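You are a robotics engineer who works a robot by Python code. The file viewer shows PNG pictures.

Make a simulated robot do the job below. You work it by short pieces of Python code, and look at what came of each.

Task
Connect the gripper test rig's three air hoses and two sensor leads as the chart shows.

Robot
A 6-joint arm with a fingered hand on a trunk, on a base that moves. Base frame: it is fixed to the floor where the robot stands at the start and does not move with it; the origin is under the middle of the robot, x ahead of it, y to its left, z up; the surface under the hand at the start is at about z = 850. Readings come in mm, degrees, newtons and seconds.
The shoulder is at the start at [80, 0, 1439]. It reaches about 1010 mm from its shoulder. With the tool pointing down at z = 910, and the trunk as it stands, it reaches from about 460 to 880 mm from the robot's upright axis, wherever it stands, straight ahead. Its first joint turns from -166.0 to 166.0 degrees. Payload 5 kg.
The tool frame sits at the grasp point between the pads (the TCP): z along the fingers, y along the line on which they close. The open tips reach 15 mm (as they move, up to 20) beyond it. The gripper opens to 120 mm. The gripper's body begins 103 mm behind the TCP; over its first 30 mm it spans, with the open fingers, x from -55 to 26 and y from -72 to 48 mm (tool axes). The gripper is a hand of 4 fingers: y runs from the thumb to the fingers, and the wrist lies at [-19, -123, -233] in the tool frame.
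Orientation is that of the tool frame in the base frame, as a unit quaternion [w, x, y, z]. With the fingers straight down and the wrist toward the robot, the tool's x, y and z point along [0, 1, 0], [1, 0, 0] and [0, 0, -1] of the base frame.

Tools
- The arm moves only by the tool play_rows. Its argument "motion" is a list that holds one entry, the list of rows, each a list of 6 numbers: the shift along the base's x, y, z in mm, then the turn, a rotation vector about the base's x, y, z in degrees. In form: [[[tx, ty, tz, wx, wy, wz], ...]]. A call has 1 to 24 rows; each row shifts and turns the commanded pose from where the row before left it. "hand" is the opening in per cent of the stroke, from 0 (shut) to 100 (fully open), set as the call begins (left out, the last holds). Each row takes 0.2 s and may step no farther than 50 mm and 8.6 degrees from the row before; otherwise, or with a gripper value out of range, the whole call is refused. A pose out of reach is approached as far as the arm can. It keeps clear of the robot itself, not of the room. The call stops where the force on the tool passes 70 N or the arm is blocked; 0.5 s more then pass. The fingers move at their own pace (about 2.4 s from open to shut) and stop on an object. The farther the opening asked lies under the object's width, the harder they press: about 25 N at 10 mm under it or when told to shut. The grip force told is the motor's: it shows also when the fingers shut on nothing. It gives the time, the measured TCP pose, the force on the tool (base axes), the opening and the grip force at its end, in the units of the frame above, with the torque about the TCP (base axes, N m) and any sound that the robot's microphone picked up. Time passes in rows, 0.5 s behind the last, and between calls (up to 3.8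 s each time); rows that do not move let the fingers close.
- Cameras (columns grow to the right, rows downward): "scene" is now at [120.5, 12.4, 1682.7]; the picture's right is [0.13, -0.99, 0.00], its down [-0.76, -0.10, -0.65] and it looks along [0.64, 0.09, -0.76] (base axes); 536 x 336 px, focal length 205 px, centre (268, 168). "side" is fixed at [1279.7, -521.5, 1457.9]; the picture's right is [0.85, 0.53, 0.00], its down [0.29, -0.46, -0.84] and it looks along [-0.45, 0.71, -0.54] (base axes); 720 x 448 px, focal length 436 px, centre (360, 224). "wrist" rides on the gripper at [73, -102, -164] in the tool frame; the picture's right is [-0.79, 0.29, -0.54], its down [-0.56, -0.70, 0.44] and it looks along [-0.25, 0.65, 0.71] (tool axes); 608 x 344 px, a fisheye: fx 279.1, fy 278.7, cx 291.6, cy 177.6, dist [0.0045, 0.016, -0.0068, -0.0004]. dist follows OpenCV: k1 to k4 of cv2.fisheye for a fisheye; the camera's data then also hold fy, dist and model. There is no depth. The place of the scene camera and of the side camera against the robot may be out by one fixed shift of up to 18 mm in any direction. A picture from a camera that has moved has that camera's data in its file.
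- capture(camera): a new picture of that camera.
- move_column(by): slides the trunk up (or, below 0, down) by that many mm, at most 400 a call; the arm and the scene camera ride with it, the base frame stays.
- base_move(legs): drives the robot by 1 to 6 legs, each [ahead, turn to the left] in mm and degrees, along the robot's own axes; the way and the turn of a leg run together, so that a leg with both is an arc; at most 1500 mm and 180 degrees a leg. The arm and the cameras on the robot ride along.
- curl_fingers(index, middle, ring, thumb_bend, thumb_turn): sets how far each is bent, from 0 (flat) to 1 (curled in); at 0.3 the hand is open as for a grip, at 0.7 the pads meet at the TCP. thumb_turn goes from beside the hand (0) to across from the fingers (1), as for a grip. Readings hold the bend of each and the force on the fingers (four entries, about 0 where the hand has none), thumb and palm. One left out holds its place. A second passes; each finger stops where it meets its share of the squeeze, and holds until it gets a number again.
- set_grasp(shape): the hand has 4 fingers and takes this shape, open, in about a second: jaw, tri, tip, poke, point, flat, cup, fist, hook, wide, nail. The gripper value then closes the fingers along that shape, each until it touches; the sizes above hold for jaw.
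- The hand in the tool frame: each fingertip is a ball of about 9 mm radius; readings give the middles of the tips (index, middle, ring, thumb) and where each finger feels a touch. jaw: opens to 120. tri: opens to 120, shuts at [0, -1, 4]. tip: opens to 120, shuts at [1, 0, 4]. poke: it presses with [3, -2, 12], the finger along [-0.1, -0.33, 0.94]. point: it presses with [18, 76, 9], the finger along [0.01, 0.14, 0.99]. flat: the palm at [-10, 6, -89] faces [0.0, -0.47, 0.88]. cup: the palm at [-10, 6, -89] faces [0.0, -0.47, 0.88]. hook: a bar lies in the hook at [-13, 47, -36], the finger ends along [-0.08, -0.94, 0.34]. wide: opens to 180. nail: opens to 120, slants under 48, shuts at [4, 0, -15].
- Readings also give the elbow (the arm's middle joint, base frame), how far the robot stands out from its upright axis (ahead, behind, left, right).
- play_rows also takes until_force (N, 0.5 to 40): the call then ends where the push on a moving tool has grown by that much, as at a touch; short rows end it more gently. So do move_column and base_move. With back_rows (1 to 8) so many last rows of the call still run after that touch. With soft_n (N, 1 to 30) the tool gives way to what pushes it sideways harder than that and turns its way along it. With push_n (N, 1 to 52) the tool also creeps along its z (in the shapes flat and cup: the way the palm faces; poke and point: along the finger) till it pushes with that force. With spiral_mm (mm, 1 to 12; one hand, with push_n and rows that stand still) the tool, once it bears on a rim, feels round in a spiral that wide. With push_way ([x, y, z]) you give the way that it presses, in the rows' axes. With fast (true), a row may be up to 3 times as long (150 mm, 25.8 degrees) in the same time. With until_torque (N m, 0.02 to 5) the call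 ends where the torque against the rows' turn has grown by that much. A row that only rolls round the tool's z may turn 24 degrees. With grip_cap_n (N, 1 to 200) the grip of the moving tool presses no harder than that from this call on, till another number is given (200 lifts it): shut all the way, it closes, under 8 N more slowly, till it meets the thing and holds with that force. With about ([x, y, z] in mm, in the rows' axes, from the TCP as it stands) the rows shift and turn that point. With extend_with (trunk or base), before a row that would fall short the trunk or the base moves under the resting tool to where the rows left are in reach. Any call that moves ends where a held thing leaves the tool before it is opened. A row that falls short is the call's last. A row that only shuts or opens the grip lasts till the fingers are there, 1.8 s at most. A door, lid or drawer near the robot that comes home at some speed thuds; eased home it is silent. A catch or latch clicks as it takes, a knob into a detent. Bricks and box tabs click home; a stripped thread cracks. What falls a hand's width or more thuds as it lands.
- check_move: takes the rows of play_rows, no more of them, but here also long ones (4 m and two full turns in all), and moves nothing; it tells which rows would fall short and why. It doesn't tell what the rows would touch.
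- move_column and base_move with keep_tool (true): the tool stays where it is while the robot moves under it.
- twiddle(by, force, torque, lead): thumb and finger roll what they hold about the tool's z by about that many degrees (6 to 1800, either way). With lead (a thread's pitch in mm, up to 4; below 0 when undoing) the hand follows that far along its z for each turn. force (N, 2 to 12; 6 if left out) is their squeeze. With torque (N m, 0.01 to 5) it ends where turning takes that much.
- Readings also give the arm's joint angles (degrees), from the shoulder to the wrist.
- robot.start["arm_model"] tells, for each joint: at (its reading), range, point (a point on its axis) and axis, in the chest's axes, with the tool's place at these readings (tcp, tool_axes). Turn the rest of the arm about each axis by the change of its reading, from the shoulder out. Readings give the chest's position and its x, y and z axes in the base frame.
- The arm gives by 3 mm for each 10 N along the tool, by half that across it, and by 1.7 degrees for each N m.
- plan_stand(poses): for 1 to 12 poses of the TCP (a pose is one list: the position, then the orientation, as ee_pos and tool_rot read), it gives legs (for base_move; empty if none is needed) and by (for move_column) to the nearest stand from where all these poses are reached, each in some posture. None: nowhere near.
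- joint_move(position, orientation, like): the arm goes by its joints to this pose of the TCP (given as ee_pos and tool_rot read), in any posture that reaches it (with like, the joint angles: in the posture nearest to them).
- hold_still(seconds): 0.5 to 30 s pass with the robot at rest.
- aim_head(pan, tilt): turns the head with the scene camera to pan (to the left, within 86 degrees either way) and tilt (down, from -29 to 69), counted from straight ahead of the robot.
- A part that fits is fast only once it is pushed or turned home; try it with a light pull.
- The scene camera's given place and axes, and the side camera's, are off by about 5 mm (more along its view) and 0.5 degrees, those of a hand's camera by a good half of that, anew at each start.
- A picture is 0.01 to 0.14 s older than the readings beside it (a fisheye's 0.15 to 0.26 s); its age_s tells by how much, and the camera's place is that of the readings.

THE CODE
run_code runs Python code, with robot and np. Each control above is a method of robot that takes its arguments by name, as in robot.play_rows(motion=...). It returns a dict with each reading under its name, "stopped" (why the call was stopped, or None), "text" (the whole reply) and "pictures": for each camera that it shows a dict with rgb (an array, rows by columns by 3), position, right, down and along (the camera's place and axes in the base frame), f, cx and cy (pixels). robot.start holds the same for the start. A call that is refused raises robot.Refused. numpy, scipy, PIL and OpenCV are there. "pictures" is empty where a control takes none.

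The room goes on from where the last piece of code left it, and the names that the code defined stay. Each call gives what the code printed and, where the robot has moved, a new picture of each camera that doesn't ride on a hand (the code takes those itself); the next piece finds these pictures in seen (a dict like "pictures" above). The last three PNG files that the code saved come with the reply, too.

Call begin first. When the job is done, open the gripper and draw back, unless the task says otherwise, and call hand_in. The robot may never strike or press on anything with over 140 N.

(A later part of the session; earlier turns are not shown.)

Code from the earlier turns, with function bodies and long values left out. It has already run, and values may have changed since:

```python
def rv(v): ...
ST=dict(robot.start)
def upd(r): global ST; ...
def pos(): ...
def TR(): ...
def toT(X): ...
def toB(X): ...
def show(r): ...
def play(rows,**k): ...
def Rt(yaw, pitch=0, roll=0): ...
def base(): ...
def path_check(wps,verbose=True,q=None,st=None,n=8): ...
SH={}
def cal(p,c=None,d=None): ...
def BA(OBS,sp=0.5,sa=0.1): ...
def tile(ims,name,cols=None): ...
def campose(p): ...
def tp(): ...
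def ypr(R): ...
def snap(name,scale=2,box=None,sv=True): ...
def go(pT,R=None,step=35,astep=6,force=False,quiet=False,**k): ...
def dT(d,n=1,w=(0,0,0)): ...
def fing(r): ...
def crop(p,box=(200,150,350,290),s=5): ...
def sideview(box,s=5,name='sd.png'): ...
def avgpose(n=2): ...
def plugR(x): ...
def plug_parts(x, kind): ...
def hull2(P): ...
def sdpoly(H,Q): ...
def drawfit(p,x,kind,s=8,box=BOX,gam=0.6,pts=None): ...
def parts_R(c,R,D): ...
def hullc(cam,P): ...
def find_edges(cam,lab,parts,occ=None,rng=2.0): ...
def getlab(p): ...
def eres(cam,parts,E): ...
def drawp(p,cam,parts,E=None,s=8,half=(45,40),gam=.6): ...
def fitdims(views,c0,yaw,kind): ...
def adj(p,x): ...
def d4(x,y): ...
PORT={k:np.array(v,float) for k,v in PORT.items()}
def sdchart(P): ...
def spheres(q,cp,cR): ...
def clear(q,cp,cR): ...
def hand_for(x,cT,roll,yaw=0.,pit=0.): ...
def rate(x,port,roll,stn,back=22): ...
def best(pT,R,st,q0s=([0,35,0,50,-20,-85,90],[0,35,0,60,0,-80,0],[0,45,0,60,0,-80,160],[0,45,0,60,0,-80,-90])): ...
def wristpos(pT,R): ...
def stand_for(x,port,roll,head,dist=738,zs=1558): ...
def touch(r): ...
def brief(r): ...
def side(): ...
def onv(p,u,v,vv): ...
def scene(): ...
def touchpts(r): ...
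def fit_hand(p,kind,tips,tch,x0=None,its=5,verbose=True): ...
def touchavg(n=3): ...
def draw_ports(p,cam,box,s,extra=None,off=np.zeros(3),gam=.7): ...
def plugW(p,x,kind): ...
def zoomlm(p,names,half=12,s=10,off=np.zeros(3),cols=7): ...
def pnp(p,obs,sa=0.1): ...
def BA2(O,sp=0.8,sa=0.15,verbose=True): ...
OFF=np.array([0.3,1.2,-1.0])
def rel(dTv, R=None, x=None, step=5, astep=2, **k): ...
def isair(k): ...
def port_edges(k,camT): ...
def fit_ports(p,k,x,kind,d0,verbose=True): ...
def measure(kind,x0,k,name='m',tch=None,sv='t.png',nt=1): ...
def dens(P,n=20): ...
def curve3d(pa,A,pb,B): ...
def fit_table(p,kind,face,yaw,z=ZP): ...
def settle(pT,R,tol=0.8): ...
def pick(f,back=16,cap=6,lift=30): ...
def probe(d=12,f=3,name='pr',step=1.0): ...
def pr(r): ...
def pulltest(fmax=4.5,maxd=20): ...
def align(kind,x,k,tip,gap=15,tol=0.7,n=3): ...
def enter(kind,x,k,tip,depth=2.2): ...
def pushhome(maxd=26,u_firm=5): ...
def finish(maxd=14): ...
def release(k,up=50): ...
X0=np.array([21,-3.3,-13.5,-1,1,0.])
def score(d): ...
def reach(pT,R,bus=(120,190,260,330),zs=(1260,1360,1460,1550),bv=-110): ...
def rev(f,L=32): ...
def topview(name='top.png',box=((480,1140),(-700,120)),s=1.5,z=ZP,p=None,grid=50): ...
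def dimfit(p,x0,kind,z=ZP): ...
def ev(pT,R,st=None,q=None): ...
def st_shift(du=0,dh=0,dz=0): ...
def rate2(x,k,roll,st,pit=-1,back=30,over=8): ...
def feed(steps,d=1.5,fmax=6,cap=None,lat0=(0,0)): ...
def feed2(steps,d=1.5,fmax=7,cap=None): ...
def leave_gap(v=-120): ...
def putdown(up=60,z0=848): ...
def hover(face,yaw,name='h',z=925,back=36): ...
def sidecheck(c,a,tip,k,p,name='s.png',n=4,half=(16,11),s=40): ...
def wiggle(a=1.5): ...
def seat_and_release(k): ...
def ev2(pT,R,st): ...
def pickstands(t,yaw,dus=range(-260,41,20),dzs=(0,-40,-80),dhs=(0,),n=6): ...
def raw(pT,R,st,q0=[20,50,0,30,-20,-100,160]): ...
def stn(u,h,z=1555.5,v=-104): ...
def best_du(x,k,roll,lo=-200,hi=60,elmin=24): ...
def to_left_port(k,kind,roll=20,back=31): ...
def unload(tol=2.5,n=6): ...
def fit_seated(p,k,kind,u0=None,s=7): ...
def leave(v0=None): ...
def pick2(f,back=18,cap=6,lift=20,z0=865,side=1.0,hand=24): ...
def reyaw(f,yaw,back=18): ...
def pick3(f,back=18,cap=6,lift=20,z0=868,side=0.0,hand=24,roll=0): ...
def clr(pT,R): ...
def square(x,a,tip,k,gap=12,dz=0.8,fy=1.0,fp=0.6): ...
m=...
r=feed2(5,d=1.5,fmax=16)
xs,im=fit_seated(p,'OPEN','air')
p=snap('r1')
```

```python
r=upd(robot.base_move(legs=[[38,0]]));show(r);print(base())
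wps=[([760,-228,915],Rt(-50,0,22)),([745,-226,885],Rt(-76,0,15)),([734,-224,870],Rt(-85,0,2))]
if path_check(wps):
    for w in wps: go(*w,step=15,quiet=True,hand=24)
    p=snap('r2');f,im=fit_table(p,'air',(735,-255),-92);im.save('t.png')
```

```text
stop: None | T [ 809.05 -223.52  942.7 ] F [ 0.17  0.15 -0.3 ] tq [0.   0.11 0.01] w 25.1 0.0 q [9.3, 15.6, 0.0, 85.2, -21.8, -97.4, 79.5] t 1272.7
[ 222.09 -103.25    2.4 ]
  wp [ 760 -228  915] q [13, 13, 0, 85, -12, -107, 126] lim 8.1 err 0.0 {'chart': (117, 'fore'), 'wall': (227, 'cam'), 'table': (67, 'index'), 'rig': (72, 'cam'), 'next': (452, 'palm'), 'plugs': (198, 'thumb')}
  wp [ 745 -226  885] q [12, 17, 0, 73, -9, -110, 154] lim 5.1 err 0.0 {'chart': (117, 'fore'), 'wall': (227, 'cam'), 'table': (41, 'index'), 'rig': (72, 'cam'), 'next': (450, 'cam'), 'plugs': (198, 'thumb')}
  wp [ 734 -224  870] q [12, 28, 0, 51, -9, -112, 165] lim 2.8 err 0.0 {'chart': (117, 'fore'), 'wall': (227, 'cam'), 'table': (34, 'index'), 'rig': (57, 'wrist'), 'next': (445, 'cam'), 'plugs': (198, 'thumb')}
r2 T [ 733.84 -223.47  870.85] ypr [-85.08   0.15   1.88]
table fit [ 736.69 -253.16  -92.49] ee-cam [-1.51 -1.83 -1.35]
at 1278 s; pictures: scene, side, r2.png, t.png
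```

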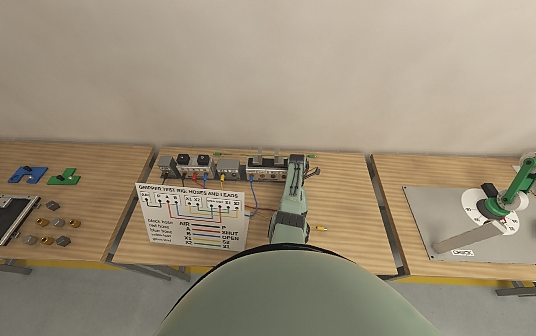

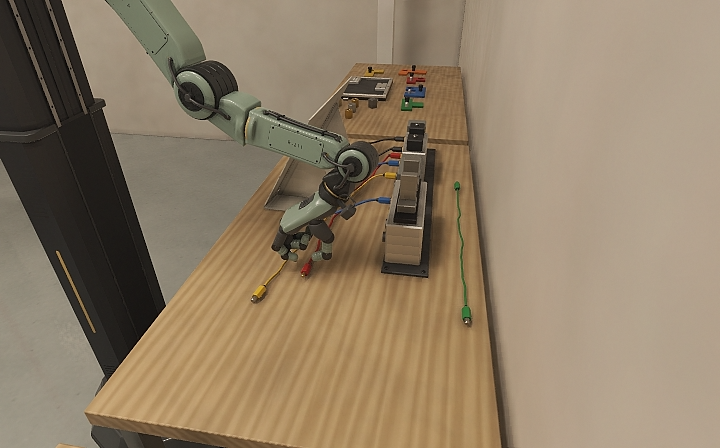

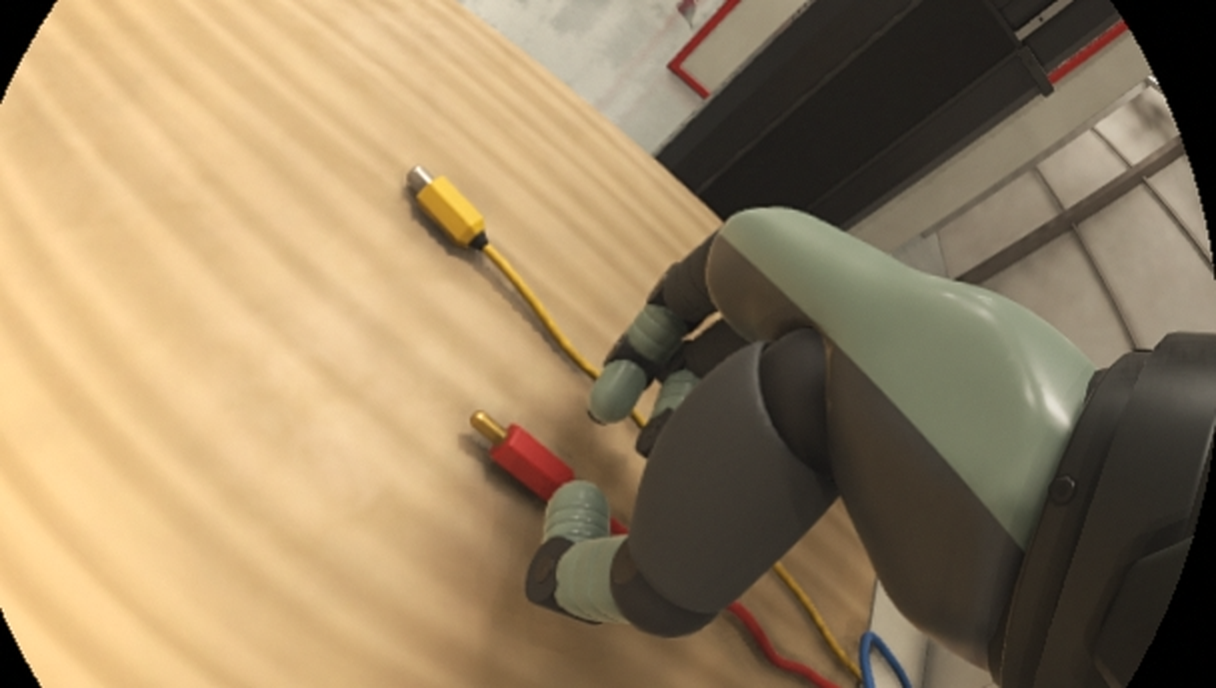

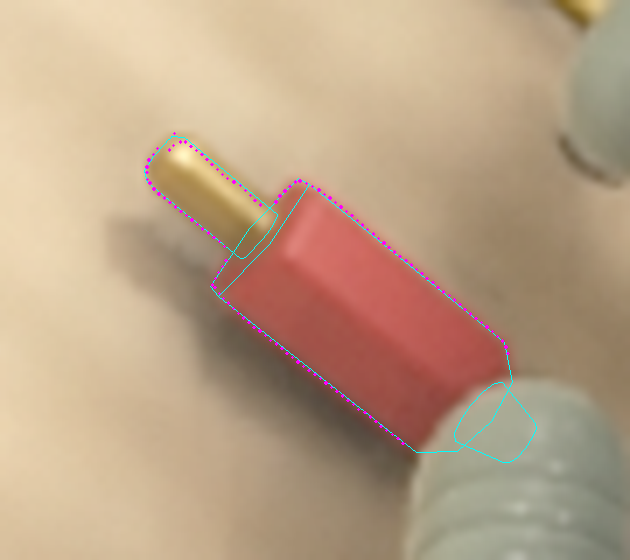

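```python
ims=pick2(reyaw(f,-88),back=19,cap=6,lift=14,z0=865,side=0.0);tile(ims,'t.png',3)
p=SH['pk2'];x,i1=fit_hand(p,'air',ST['fingertips'],touchpts(ST),X0);i1.save('t2.png')
```

```text
stop: stopped in row 10: the force on the tool changed by as much as was asked; the commanded pose now lies on the row's line, as far along as the tool got | T [ 734.11 -233.29  843.7 ] F [1.06 0.21 1.1 ] tq [-0.01  0.03  0.01] w 28.6 0.1 q [12.8, 34.5, 0.0, 32.9, -8.0, -103.3, 168.1] t 1283.6
   > touch: [[7.6, 17.8, -4.6], -, -, -]
   > joints allow a turn about the tool's z of: [0.0, -330.0]
   > stopped in row 10: the force on the tool changed by as much as was asked; the commanded pose now lies on the row's line, as far along as the tool got
pk0 T [ 736.22 -232.43  844.65] ypr [-87.86  -0.32   0.29]
1287.0 w 13.1 5.4 I [4.9, 14.1, -16.1] T [3.1, -18.7, -16.9] ['touch: [[5.9, 8.9, -13.4], -, -, [2.8, -11.0, -14.2]]'] 6.9 4.7 None
pk1 T [ 736.73 -232.2   843.17] ypr [-87.8   -0.28   0.31]
1288.6 w 13.2 6.3 I [4.9, 14.1, -16.1] T [3.1, -18.7, -16.9] ['touch: [[4.9, 7.6, -14.7], -, -, [3.8, -10.2, -14.2]]'] 4.4 4.0 None
pk2 T [ 736.42 -232.26  855.35] ypr [-87.82  -0.33   0.34]
  fit 84.4 [ 21.3   -2.81 -14.66  -1.01   2.39  -0.25]
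  fit 84.1 [ 21.3   -2.81 -14.67  -1.08   2.47  -0.33]
  fit 80.4 [ 21.27  -2.76 -14.91  -2.31   3.31  -9.08]
  tip [ 35.29  -3.05 -15.24] touch mid [  3.7   -2.4  -14.65]
at 1289 s; pictures: scene, side, t.png, t2.png
```

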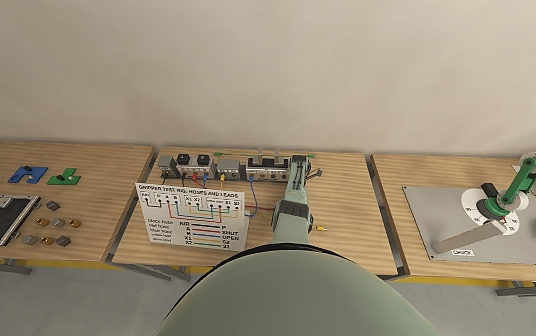

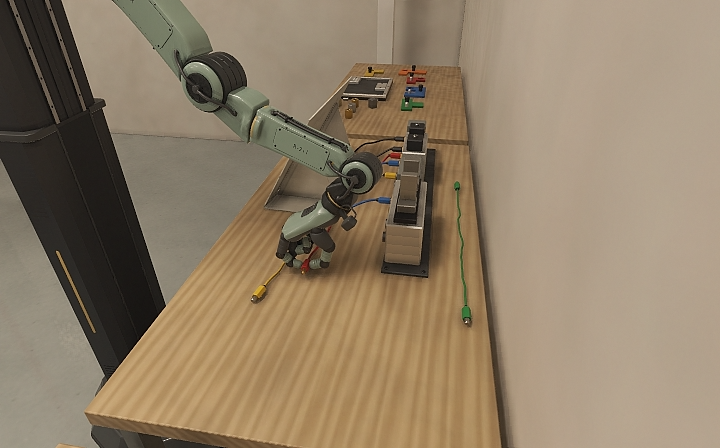

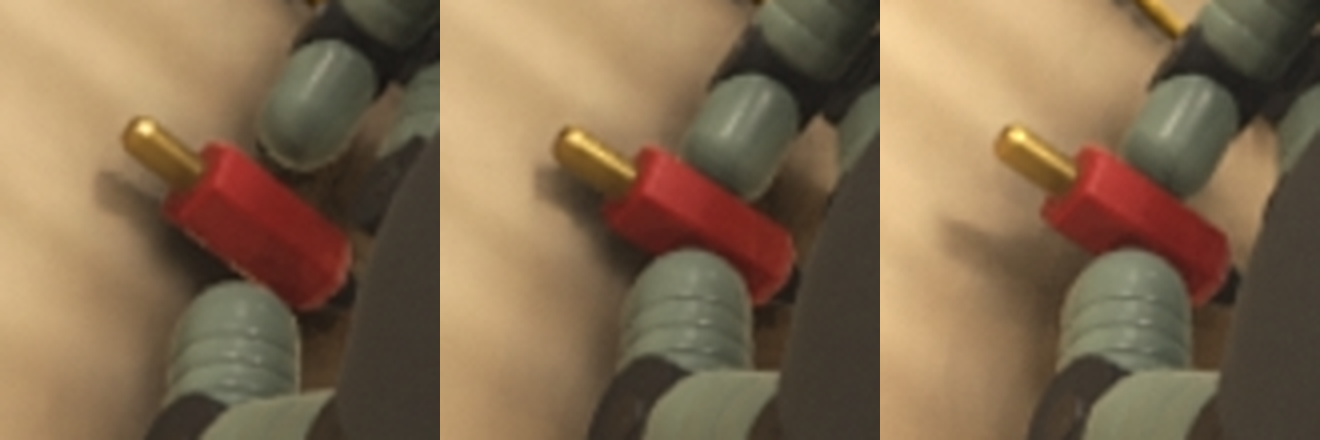

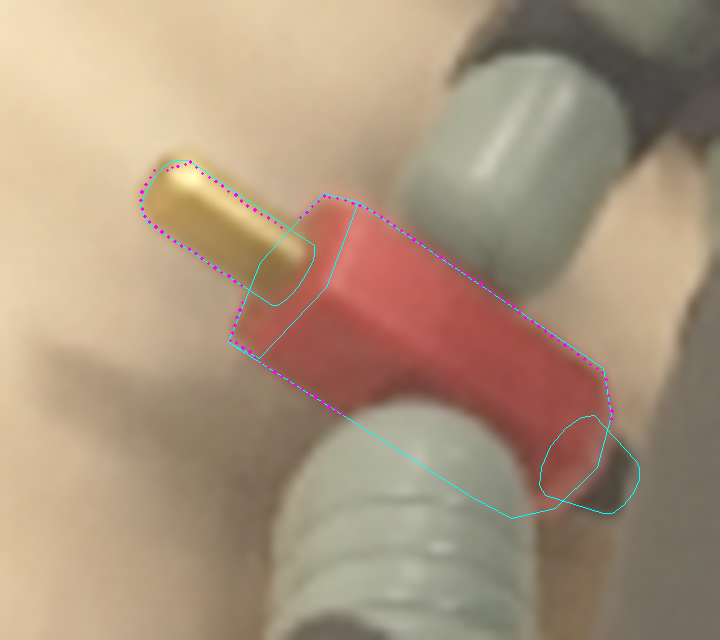

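```python
xx=np.array([21.3,-3.2,-12,-2,1,0])
for roll in (12,16,20):
    for du in (-60,-45,-30,-15,0): print(roll,du,rate2(xx,'SHUT',roll,st_shift(du),back=26))
for roll in (12,16,20):
    pT,R=hand_for(xx,PORT['SHUT'],roll,pit=-1);st=st_shift(-40);print(roll,clear(best(pT,R,st),*st))
pT,R=hand_for(xx,PORT['SHUT']-OFF-[27,0,0],16,pit=-1)
wps=[([745,-215,870],Rt(-78,0,4)),([760,-185,885],Rt(-58,0,8)),([780,-155,897],Rt(-35,0,11)),([805,-120,900],Rt(-15,0,14))]
print(path_check(wps))
```

```text
12 -60 None
12 -45 {'chart': 11, 'chart_seat': 33, 'el': (45, 30, 22), 'lim': 27, 'rig': 3}
12 -30 {'chart': 5, 'chart_seat': 22, 'el': (51, 39, 35), 'lim': 25, 'rig': 3}
12 -15 {'chart': 0, 'chart_seat': 14, 'el': (56, 46, 43), 'lim': 22, 'rig': 3}
12 0 {'chart': -4, 'chart_seat': 7, 'el': (60, 52, 49), 'lim': 21, 'rig': 3}
16 -60 None
16 -45 {'chart': 13, 'chart_seat': 32, 'el': (47, 35, 29), 'lim': 27, 'rig': 3}
16 -30 {'chart': 8, 'chart_seat': 23, 'el': (53, 43, 39), 'lim': 25, 'rig': 3}
16 -15 {'chart': 4, 'chart_seat': 17, 'el': (58, 49, 46), 'lim': 23, 'rig': 3}
16 0 {'chart': 1, 'chart_seat': 11, 'el': (62, 55, 52), 'lim': 21, 'rig': 3}
20 -60 {'chart': 23, 'chart_seat': 46, 'el': (43, 27, 16), 'lim': 30, 'rig': 2}
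20 -45 {'chart': 18, 'chart_seat': 35, 'el': (50, 38, 33), 'lim': 27, 'rig': 2}
20 -30 {'chart': 13, 'chart_seat': 27, 'el': (55, 45, 42), 'lim': 25, 'rig': 2}
20 -15 {'chart': 10, 'chart_seat': 21, 'el': (60, 51, 48), 'lim': 23, 'rig': 2}
20 0 {'chart': 7, 'chart_seat': 17, 'el': (64, 56, 54), 'lim': 22, 'rig': 2}
12 {'chart': (29, 'fore'), 'wall': (156, 'cam'), 'table': (55, 'index'), 'rig': (3, 'index'), 'next': (636, 'palm'), 'plugs': (11, 'thumb')}
16 {'chart': (29, 'fore'), 'wall': (156, 'cam'), 'table': (52, 'index'), 'rig': (3, 'index'), 'next': (629, 'palm'), 'plugs': (14, 'thumb')}
20 {'chart': (32, 'fore'), 'wall': (156, 'cam'), 'table': (50, 'index'), 'rig': (2, 'index'), 'next': (622, 'palm'), 'plugs': (17, 'thumb')}
  wp [ 745 -215  870] q [9, 27, 0, 52, -11, -110, 160] lim 5.0 err 0.0 {'chart': (108, 'fore'), 'wall': (223, 'wrist'), 'table': (24, 'index'), 'rig': (48, 'wrist'), 'next': (436, 'cam'), 'plugs': (188, 'palm')}
  wp [ 760 -185  885] q [4, 22, 0, 64, -17, -110, 144] lim 4.6 err 0.0 {'chart': (72, 'fore'), 'wall': (223, 'wrist'), 'table': (24, 'index'), 'rig': (48, 'wrist'), 'next': (436, 'cam'), 'plugs': (158, 'thumb')}
  wp [ 780 -155  897] q [-1, 19, 0, 72, -21, -106, 125] lim 4.6 err 0.0 {'chart': (44, 'fore'), 'wall': (223, 'wrist'), 'table': (24, 'index'), 'rig': (24, 'cam'), 'next': (436, 'cam'), 'plugs': (124, 'thumb')}
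  wp [ 805 -120  900] q [-4, 18, 0, 74, -22, -100, 109] lim 4.6 err 0.0 {'chart': (26, 'fore'), 'wall': (218, 'cam'), 'table': (24, 'index'), 'rig': (16, 'cam'), 'next': (436, 'cam'), 'plugs': (90, 'thumb')}
True
at 1289 s; pictures: none, as the robot has not moved
```

```python
ims=[]
for w in wps:
    go(*w,step=7,astep=3,quiet=True);brief(ST);ims.append(crop(robot.capture(camera='wrist')['pictures']['wrist'],(230,170,340,280),4))
tile(ims,'t.png',4)
p=snap('r3',sv=False);x,i1=fit_hand(p,'air',ST['fingertips'],touchavg(1),x);i1.save('t2.png');sideview((240,110,440,310),5)
```

```text
1290.5 w 13.2 6.3 I [4.9, 14.1, -16.1] T [3.1, -18.7, -16.9] ['touch: [[4.4, 7.7, -15.3], -, -, [2.2, -11.9, -13.1]]'] 4.5 3.8 None
1292.1 w 12.7 6.4 I [4.9, 14.1, -16.1] T [3.0, -17.8, -16.4] ['touch: [[4.8, 7.0, -14.8], -, -, [2.7, -10.6, -12.1]]'] 4.5 3.7 None
1294.3 w 12.4 5.9 I [5.2, 13.2, -15.9] T [3.0, -17.8, -16.4] ['touch: [[4.7, 6.5, -14.9], -, -, [3.0, -10.6, -14.4]]'] 4.6 4.0 None
1296.7 w 12.4 6.1 I [5.2, 13.2, -15.9] T [2.2, -18.0, -17.3] ['touch: [[4.6, 5.7, -16.0], -, -, [2.6, -11.2, -14.3]]'] 4.4 4.0 None
r3 T [ 804.42 -121.66  897.49] ypr [-14.84  -0.28  14.27]
  fit 78.7 [ 20.95  -3.54 -14.21  -3.04   4.42 -10.26]
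  fit 75.1 [ 21.04  -3.22 -13.44  -0.27   1.88   3.25]
  fit 75.1 [ 21.05  -3.23 -13.44  -0.3    1.85   3.21]
  tip [ 34.89  -4.28 -15.29] touch mid [  4.15  -1.95 -14.  ]
at 1298 s; pictures: scene, side, t.png, t2.png, sd.png
```

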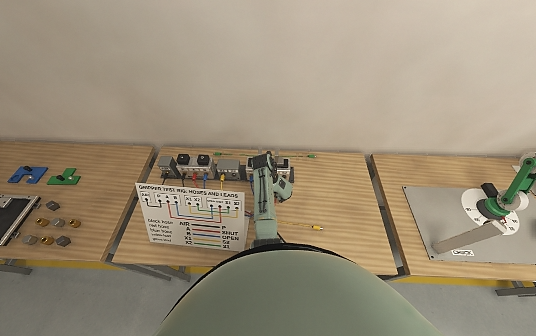

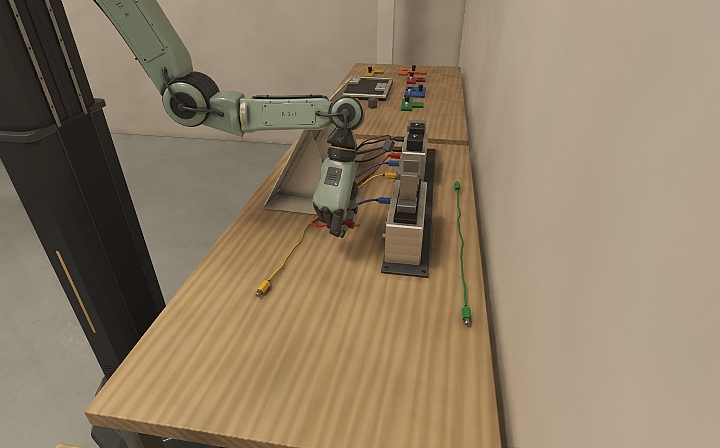

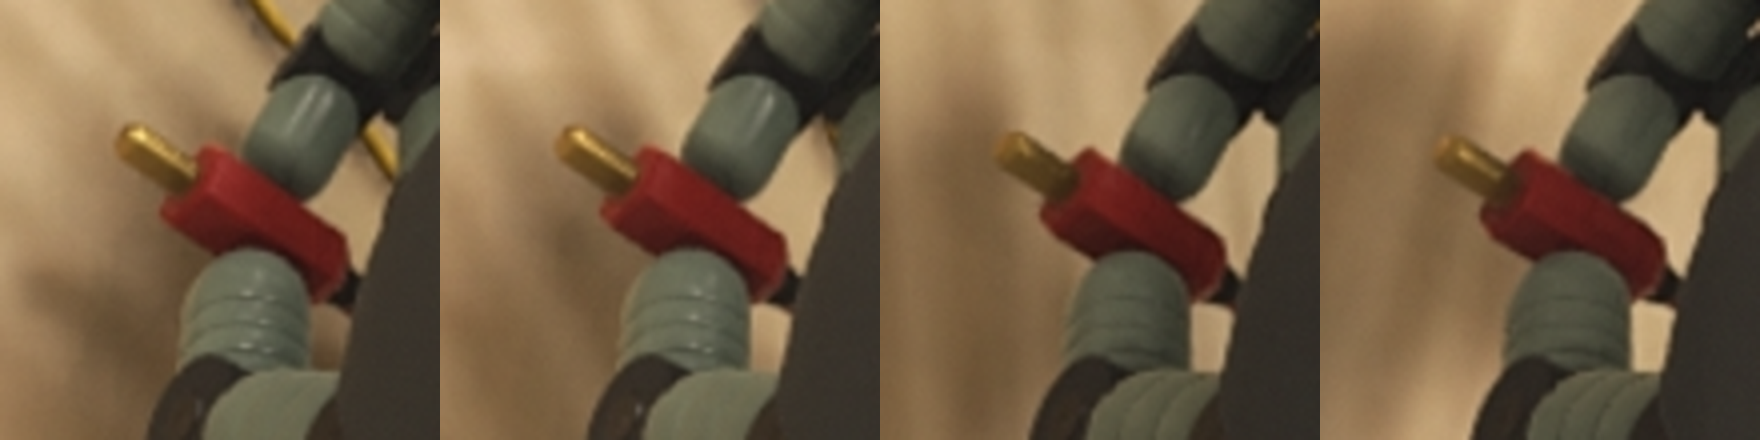

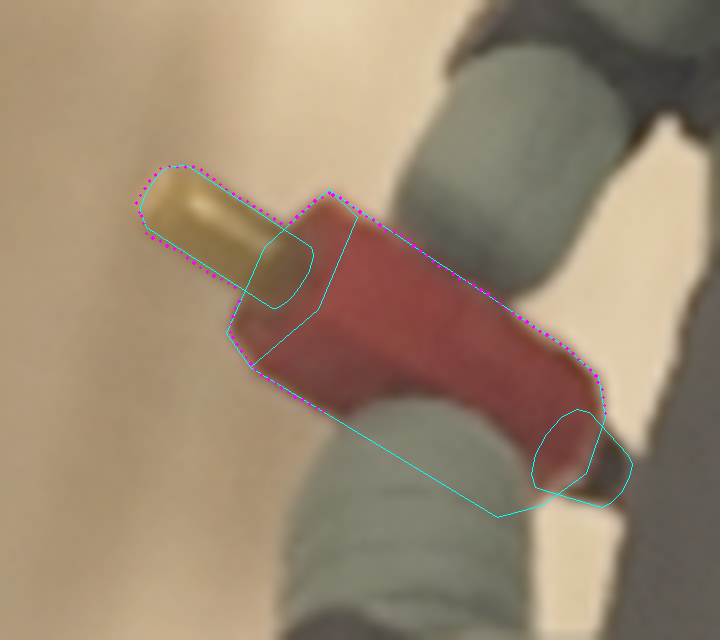

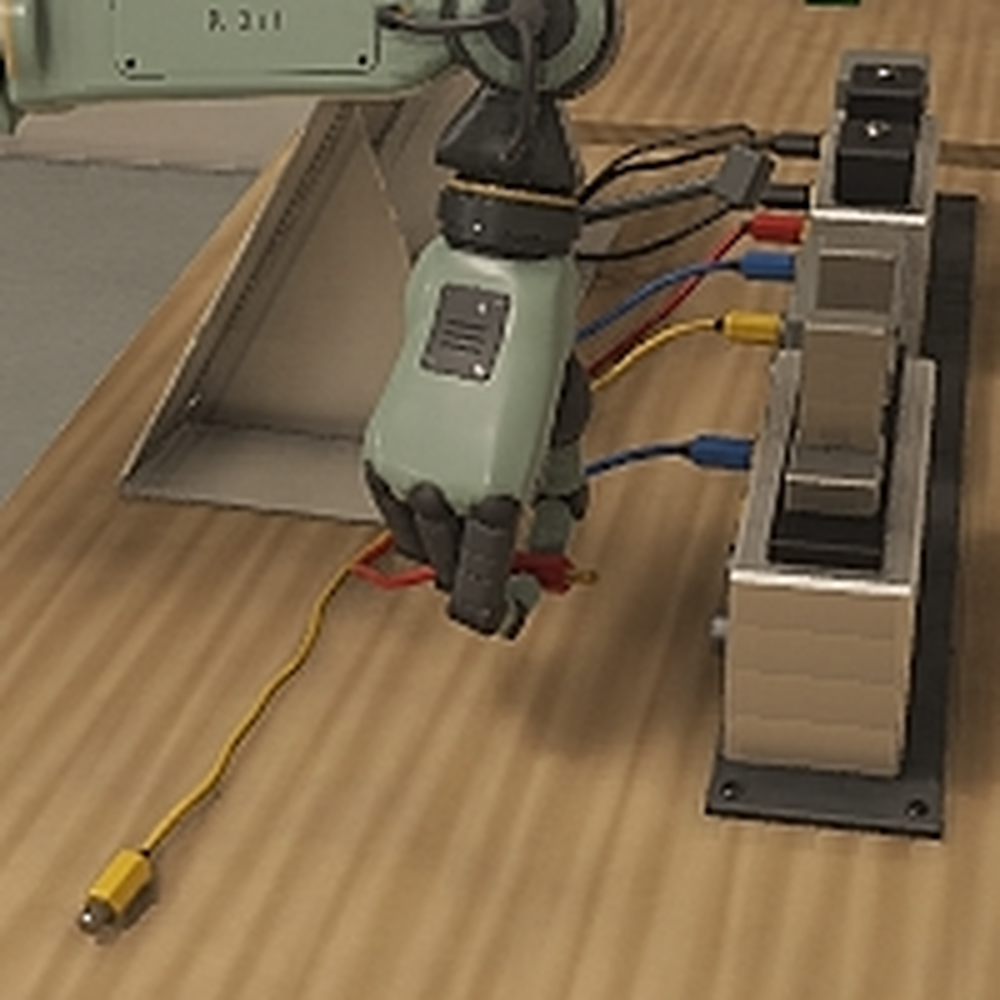

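```python
r=upd(robot.base_move(legs=[[-27,0]],keep_tool=True));show(r);print(base())
xx=np.r_[x[:3],x[3],2,0]
print(rate2(xx,'SHUT',17,st_shift(0),back=26))
pT,R=hand_for(xx,PORT['SHUT']-OFF-[27,0,0],17,pit=1);print(pT,ypr(R))
wps=[([830,-85,900],Rt(-7,0,16)),(pT,R)]
if path_check(wps):
    for w in wps: go(*w,step=6,astep=2,quiet=True,until_force=6);brief(ST)
    x,c,a,tip=measure('air',x,'SHUT','s1',nt=1);sidecheck(c,a,tip,'SHUT',SH['s1'],half=(14,14),s=34)
```

```text
stop: None | T [ 803.5  -122.19  900.4 ] F [ 0.16 -0.93  0.1 ] tq [ 0.02 -0.02  0.04] w 12.3 6.7 q [-3.1, 21.7, 0.0, 68.2, -21.5, -97.6, 108.9] t 1299.0
   > touch: [[3.7, 6.3, -14.4], -, -, [4.1, -10.4, -13.3]]
[ 195.53 -114.87    2.1 ]
{'chart': 10, 'chart_seat': 26, 'el': (53, 42, 38), 'lim': 24, 'rig': 1}
[848.68 -45.4  896.72] [-3.48  3.97 16.81]
  wp [830 -85 900] q [-6, 25, 0, 63, -20, -94, 105] lim 17.8 err 0.0 {'chart': (16, 'fore'), 'wall': (200, 'cam'), 'table': (56, 'index'), 'rig': (7, 'cam'), 'next': (562, 'index'), 'plugs': (53, 'thumb')}
  wp [849. -45. 897.] q [-9, 32, 0, 51, -19, -92, 103] lim 17.8 err 0.0 {'chart': (12, 'fore'), 'wall': (173, 'cam'), 'table': (51, 'index'), 'rig': (1, 'cam'), 'next': (562, 'index'), 'plugs': (15, 'thumb')}
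1301.2 w 12.3 5.8 I [5.2, 13.1, -15.2] T [3.2, -18.3, -17.6] ['touch: [[3.3, 5.6, -14.5], -, -, [3.5, -11.4, -14.3]]'] 4.6 4.0 None
1303.5 w 12.3 6.8 I [5.2, 13.1, -15.2] T [3.2, -18.3, -17.6] ['touch: [[3.6, 5.9, -15.0], -, -, [4.1, -11.2, -14.9]]'] 4.7 4.0 None
s1 T [848.35 -42.02 894.16] ypr [-3.44  3.79 16.89]
  fit 75.1 [ 20.9   -3.53 -13.96  -3.66   4.04 -10.27]
  fit 69.1 [ 21.15  -3.08 -13.04   0.55  -0.4    3.17]
  fit 68.4 [ 21.21  -3.3  -13.36   0.02   0.36   3.02]
  tip [ 34.84  -4.42 -14.95] touch mid [  3.8   -1.62 -14.53]
  few port edges
  port reg d [ 0.22 -0.08 -0.73] prior [ 0.22 -0.08 -0.73] n 0
axis yaw,pitch-up [-0.02  1.31] TIP-PORT [-13.52   2.14  -2.14]
at 1305 s; pictures: scene, side, t.png, s.png
```

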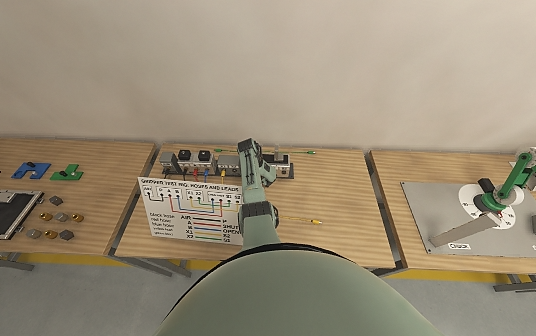

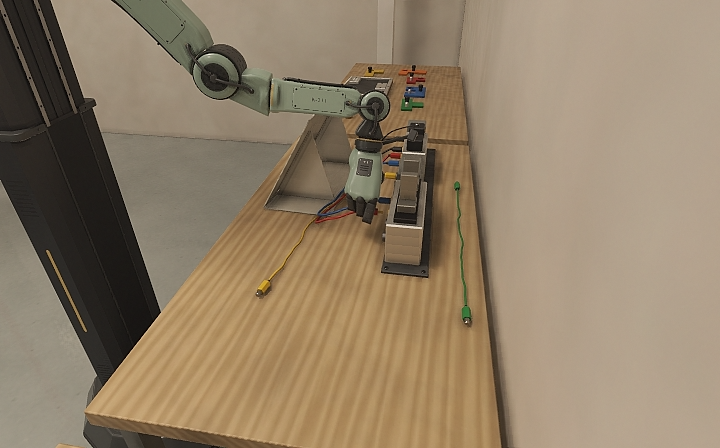

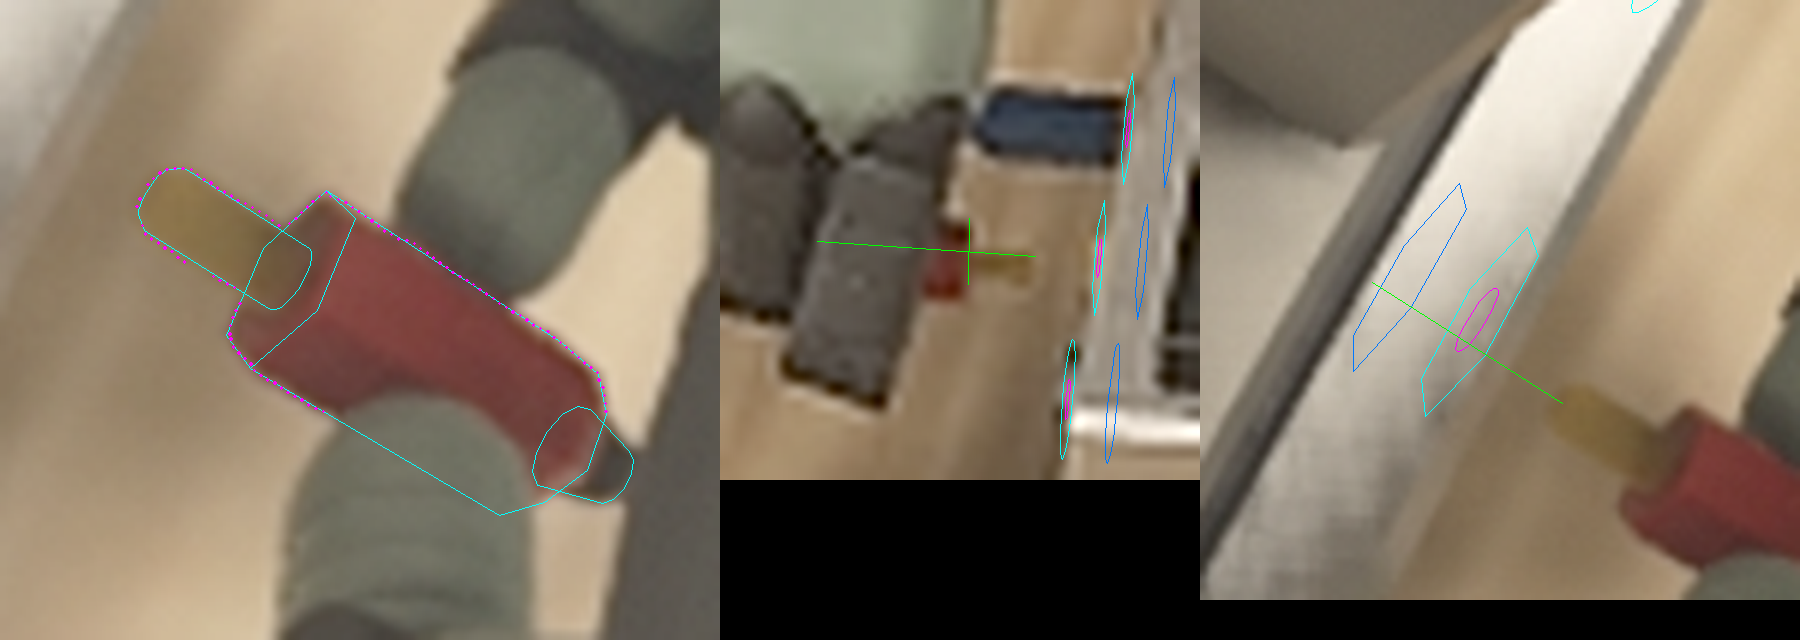

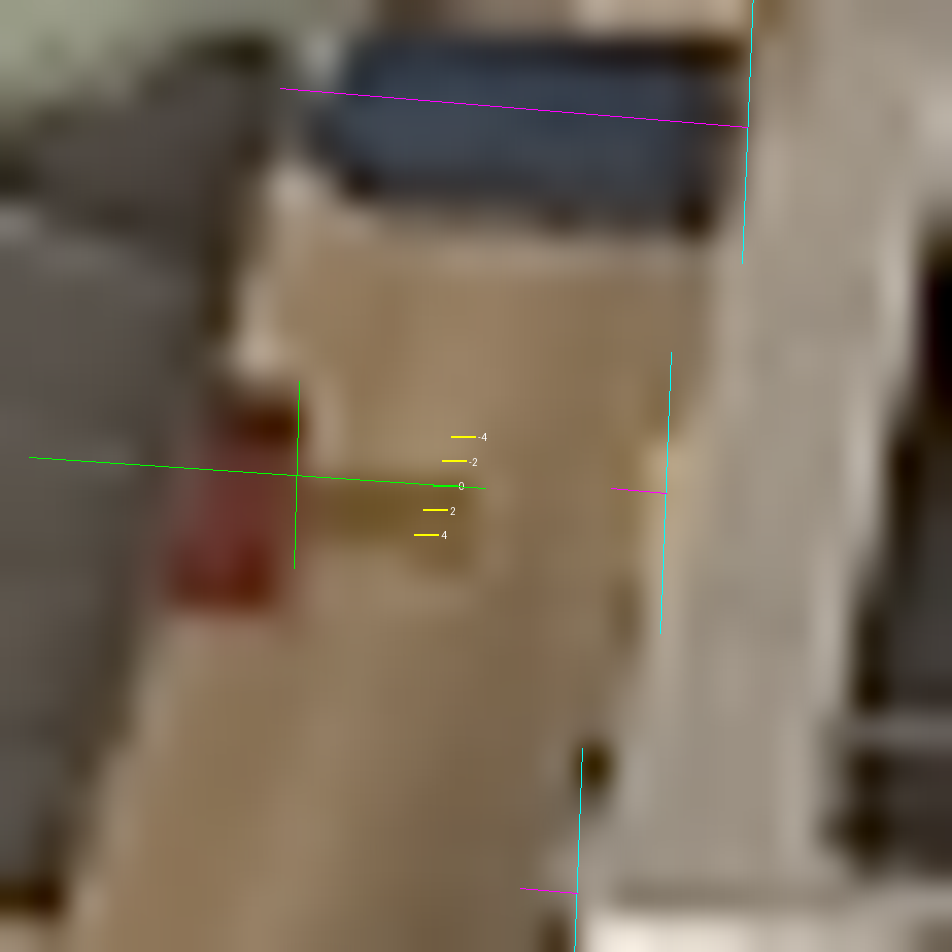

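```python
p0,R0=tp();R=TR()@rv([0,-2.5,0])@TR().T@R0
xt=np.r_[x[:3]+plugR(x)[:,0]*13,x[3:]]
r=rel([1,-1.9,3.8],R,xt,step=2);r=play([[0]*6]*2);pr(r)
x,c,a,tip=measure('air',x,'SHUT','s2',nt=2);sidecheck(c,a,tip,'SHUT',SH['s2'],half=(14,14),s=34)
p=SH['s2'];cam=adj(cal(p),np.r_[toB(toT(p['ee']-p['tp'])/2+OFF),0,0,0]);draw_ports(p,cam,(150,40,400,344),4).save('t2.png')
```

```text
u 850.9 F [ 0.07 -0.11  0.12] w 10.8 6.4 ff [5.0, 0.0, 0.0, 0.0, 4.6, 0.0] ['touch: [[4.8, 7.1, -14.3], -, -, [4.0, -9.5, -15.5]]']
s2 T [849.88 -45.29 897.59] ypr [-2.65  1.35 17.04]
  fit 64.5 [ 20.25  -4.19 -11.37  -6.34   0.92  -9.94]
  fit 64.0 [ 20.31  -4.4  -11.7   -6.74   1.59  -9.91]
  fit 59.7 [20.42 -2.81 -8.77 -0.32 -6.87  7.86]
  tip [ 34.17  -5.73 -11.6 ] touch mid [  3.85  -1.55 -14.8 ]
  few port edges
  port reg d [ 0.79  0.19 -1.2 ] prior [ 0.79  0.19 -1.2 ] n 0
axis yaw,pitch-up [3.54 1.45] TIP-PORT [-12.64   1.44  -0.53]
at 1311 s; pictures: scene, side, t.png, s.png, t2.png
```

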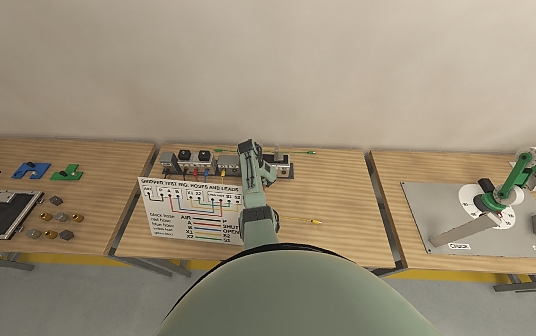

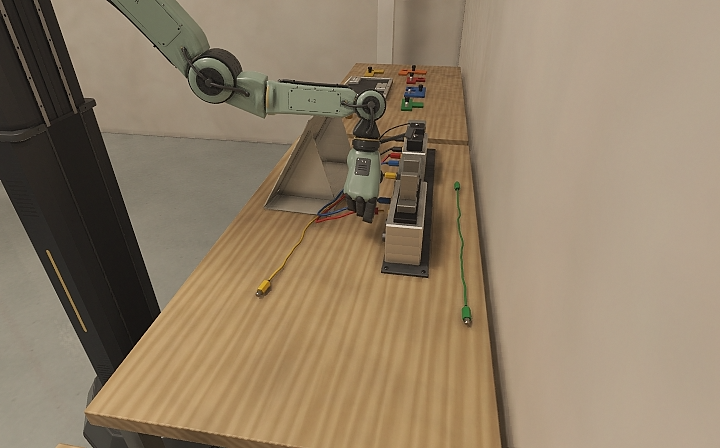

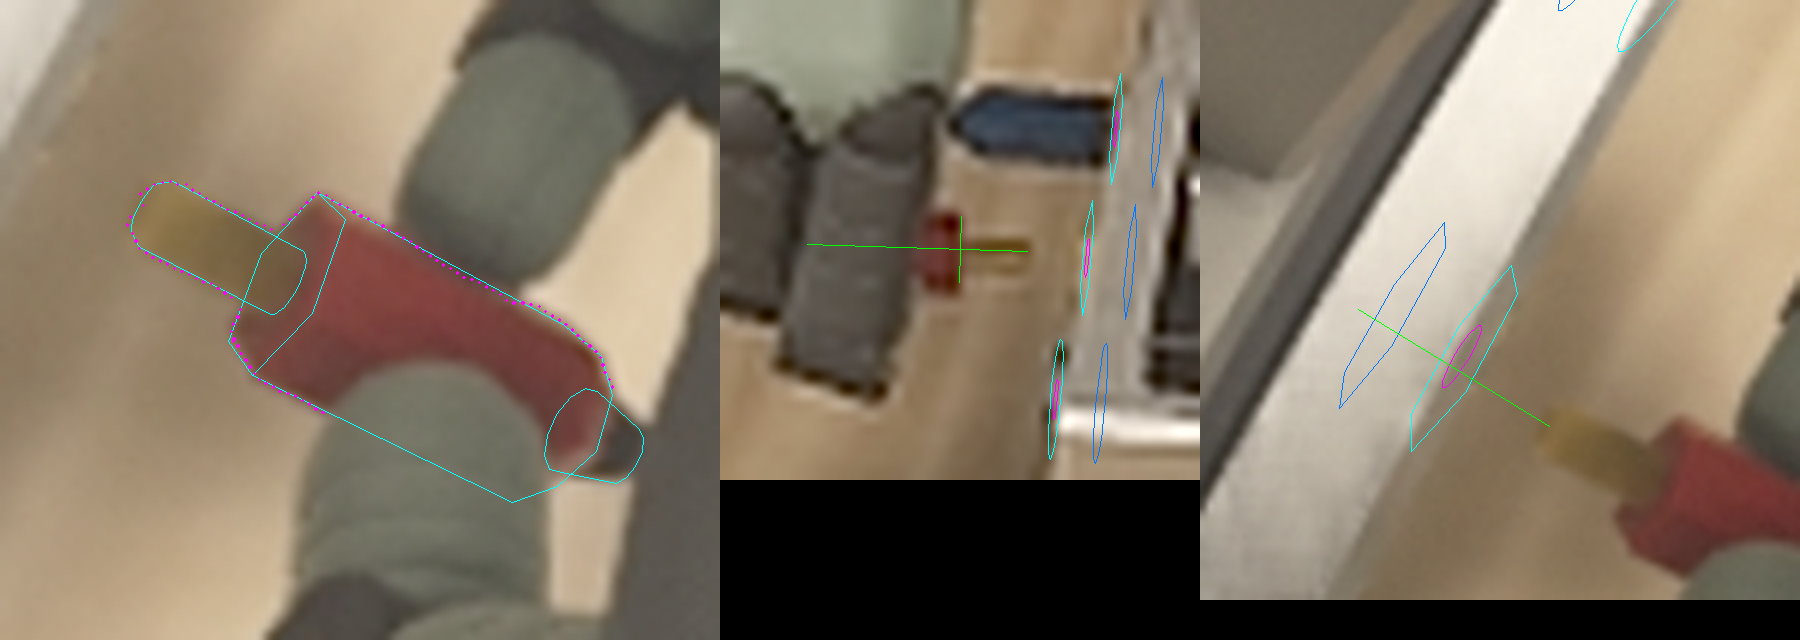

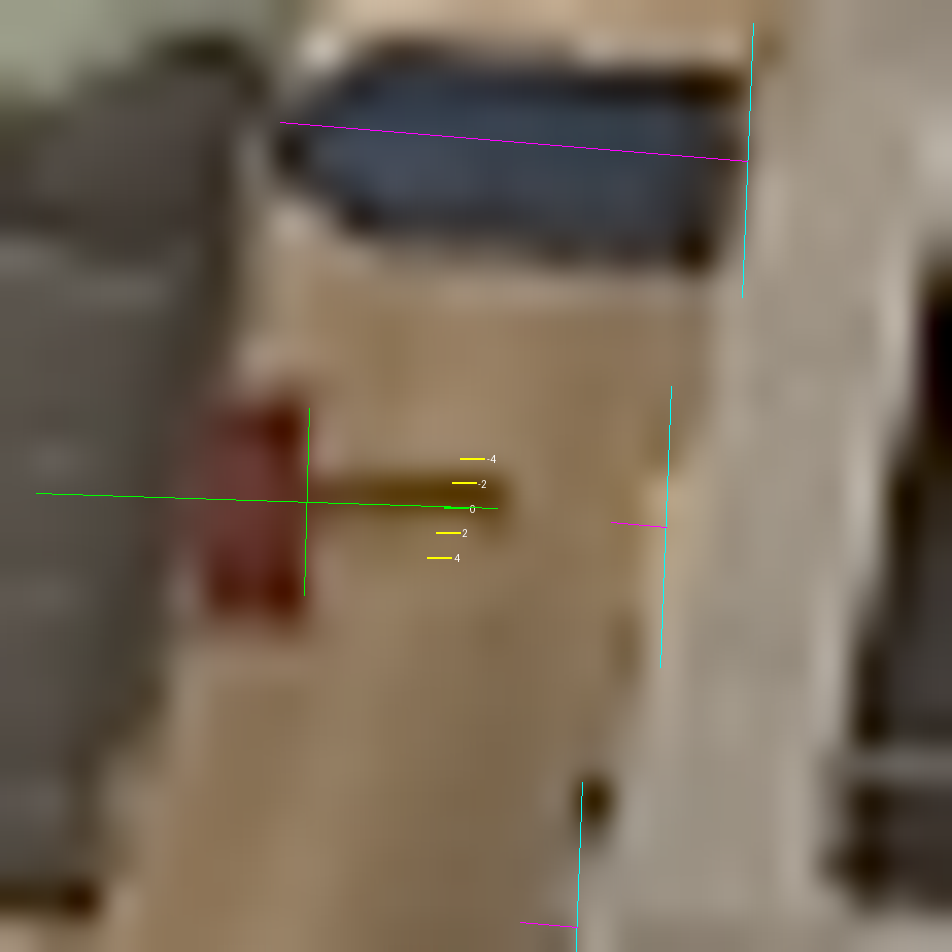

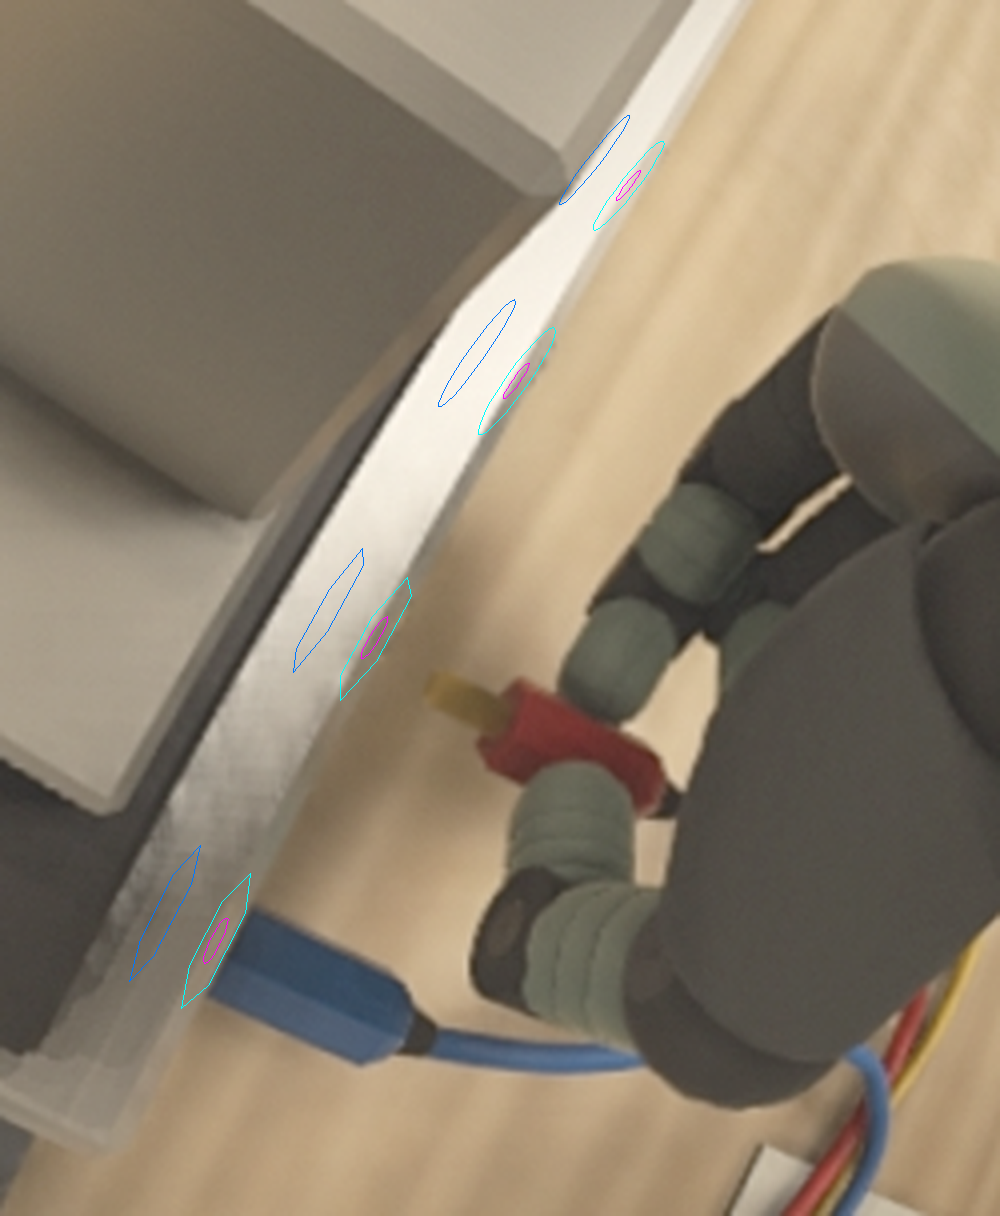

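```python
xs,im=fit_seated(SH['s2'],'OPEN','air')
square(x,a,tip,'SHUT',gap=7,dz=0.0,fy=0.8,fp=0.0)
x,c,a,tip=measure('air',x,'SHUT','s3',nt=1);sidecheck(c,a,tip,'SHUT',SH['s3'],half=(14,14),s=34)
```

```text
OPEN face-port u -1.2 dv 0.5 yaw 1.3 roll 25 score 85
u 855.0 F [ 0.33 -0.12 -0.08] w 9.8 5.2 ff [5.7, 0.1, 0.1, 0.1, 5.3, 0.1] ['touch: [[2.8, 4.7, -12.9], -, -, [4.2, -10.8, -14.8]]']
s3 T [855.44 -45.96 897.49] ypr [-5.35  1.33 17.02]
  fit 62.1 [ 20.39  -5.36 -10.54  -7.09  -0.55 -20.49]
  fit 61.7 [ 20.37  -5.33 -10.5   -6.99  -0.63  39.29]
  fit 61.4 [ 20.38  -5.21 -10.32  -6.65  -1.15 -20.68]
  tip [ 34.28  -7.09 -10.41] touch mid [  3.82  -3.17 -14.1 ]
  few port edges
  port reg d [ 0.09  0.85 -1.15] prior [ 0.09  0.85 -1.15] n 0
axis yaw,pitch-up [1.98 0.29] TIP-PORT [-7.54  1.44 -1.32]
at 1314 s; pictures: scene, side, t.png, s.png
```

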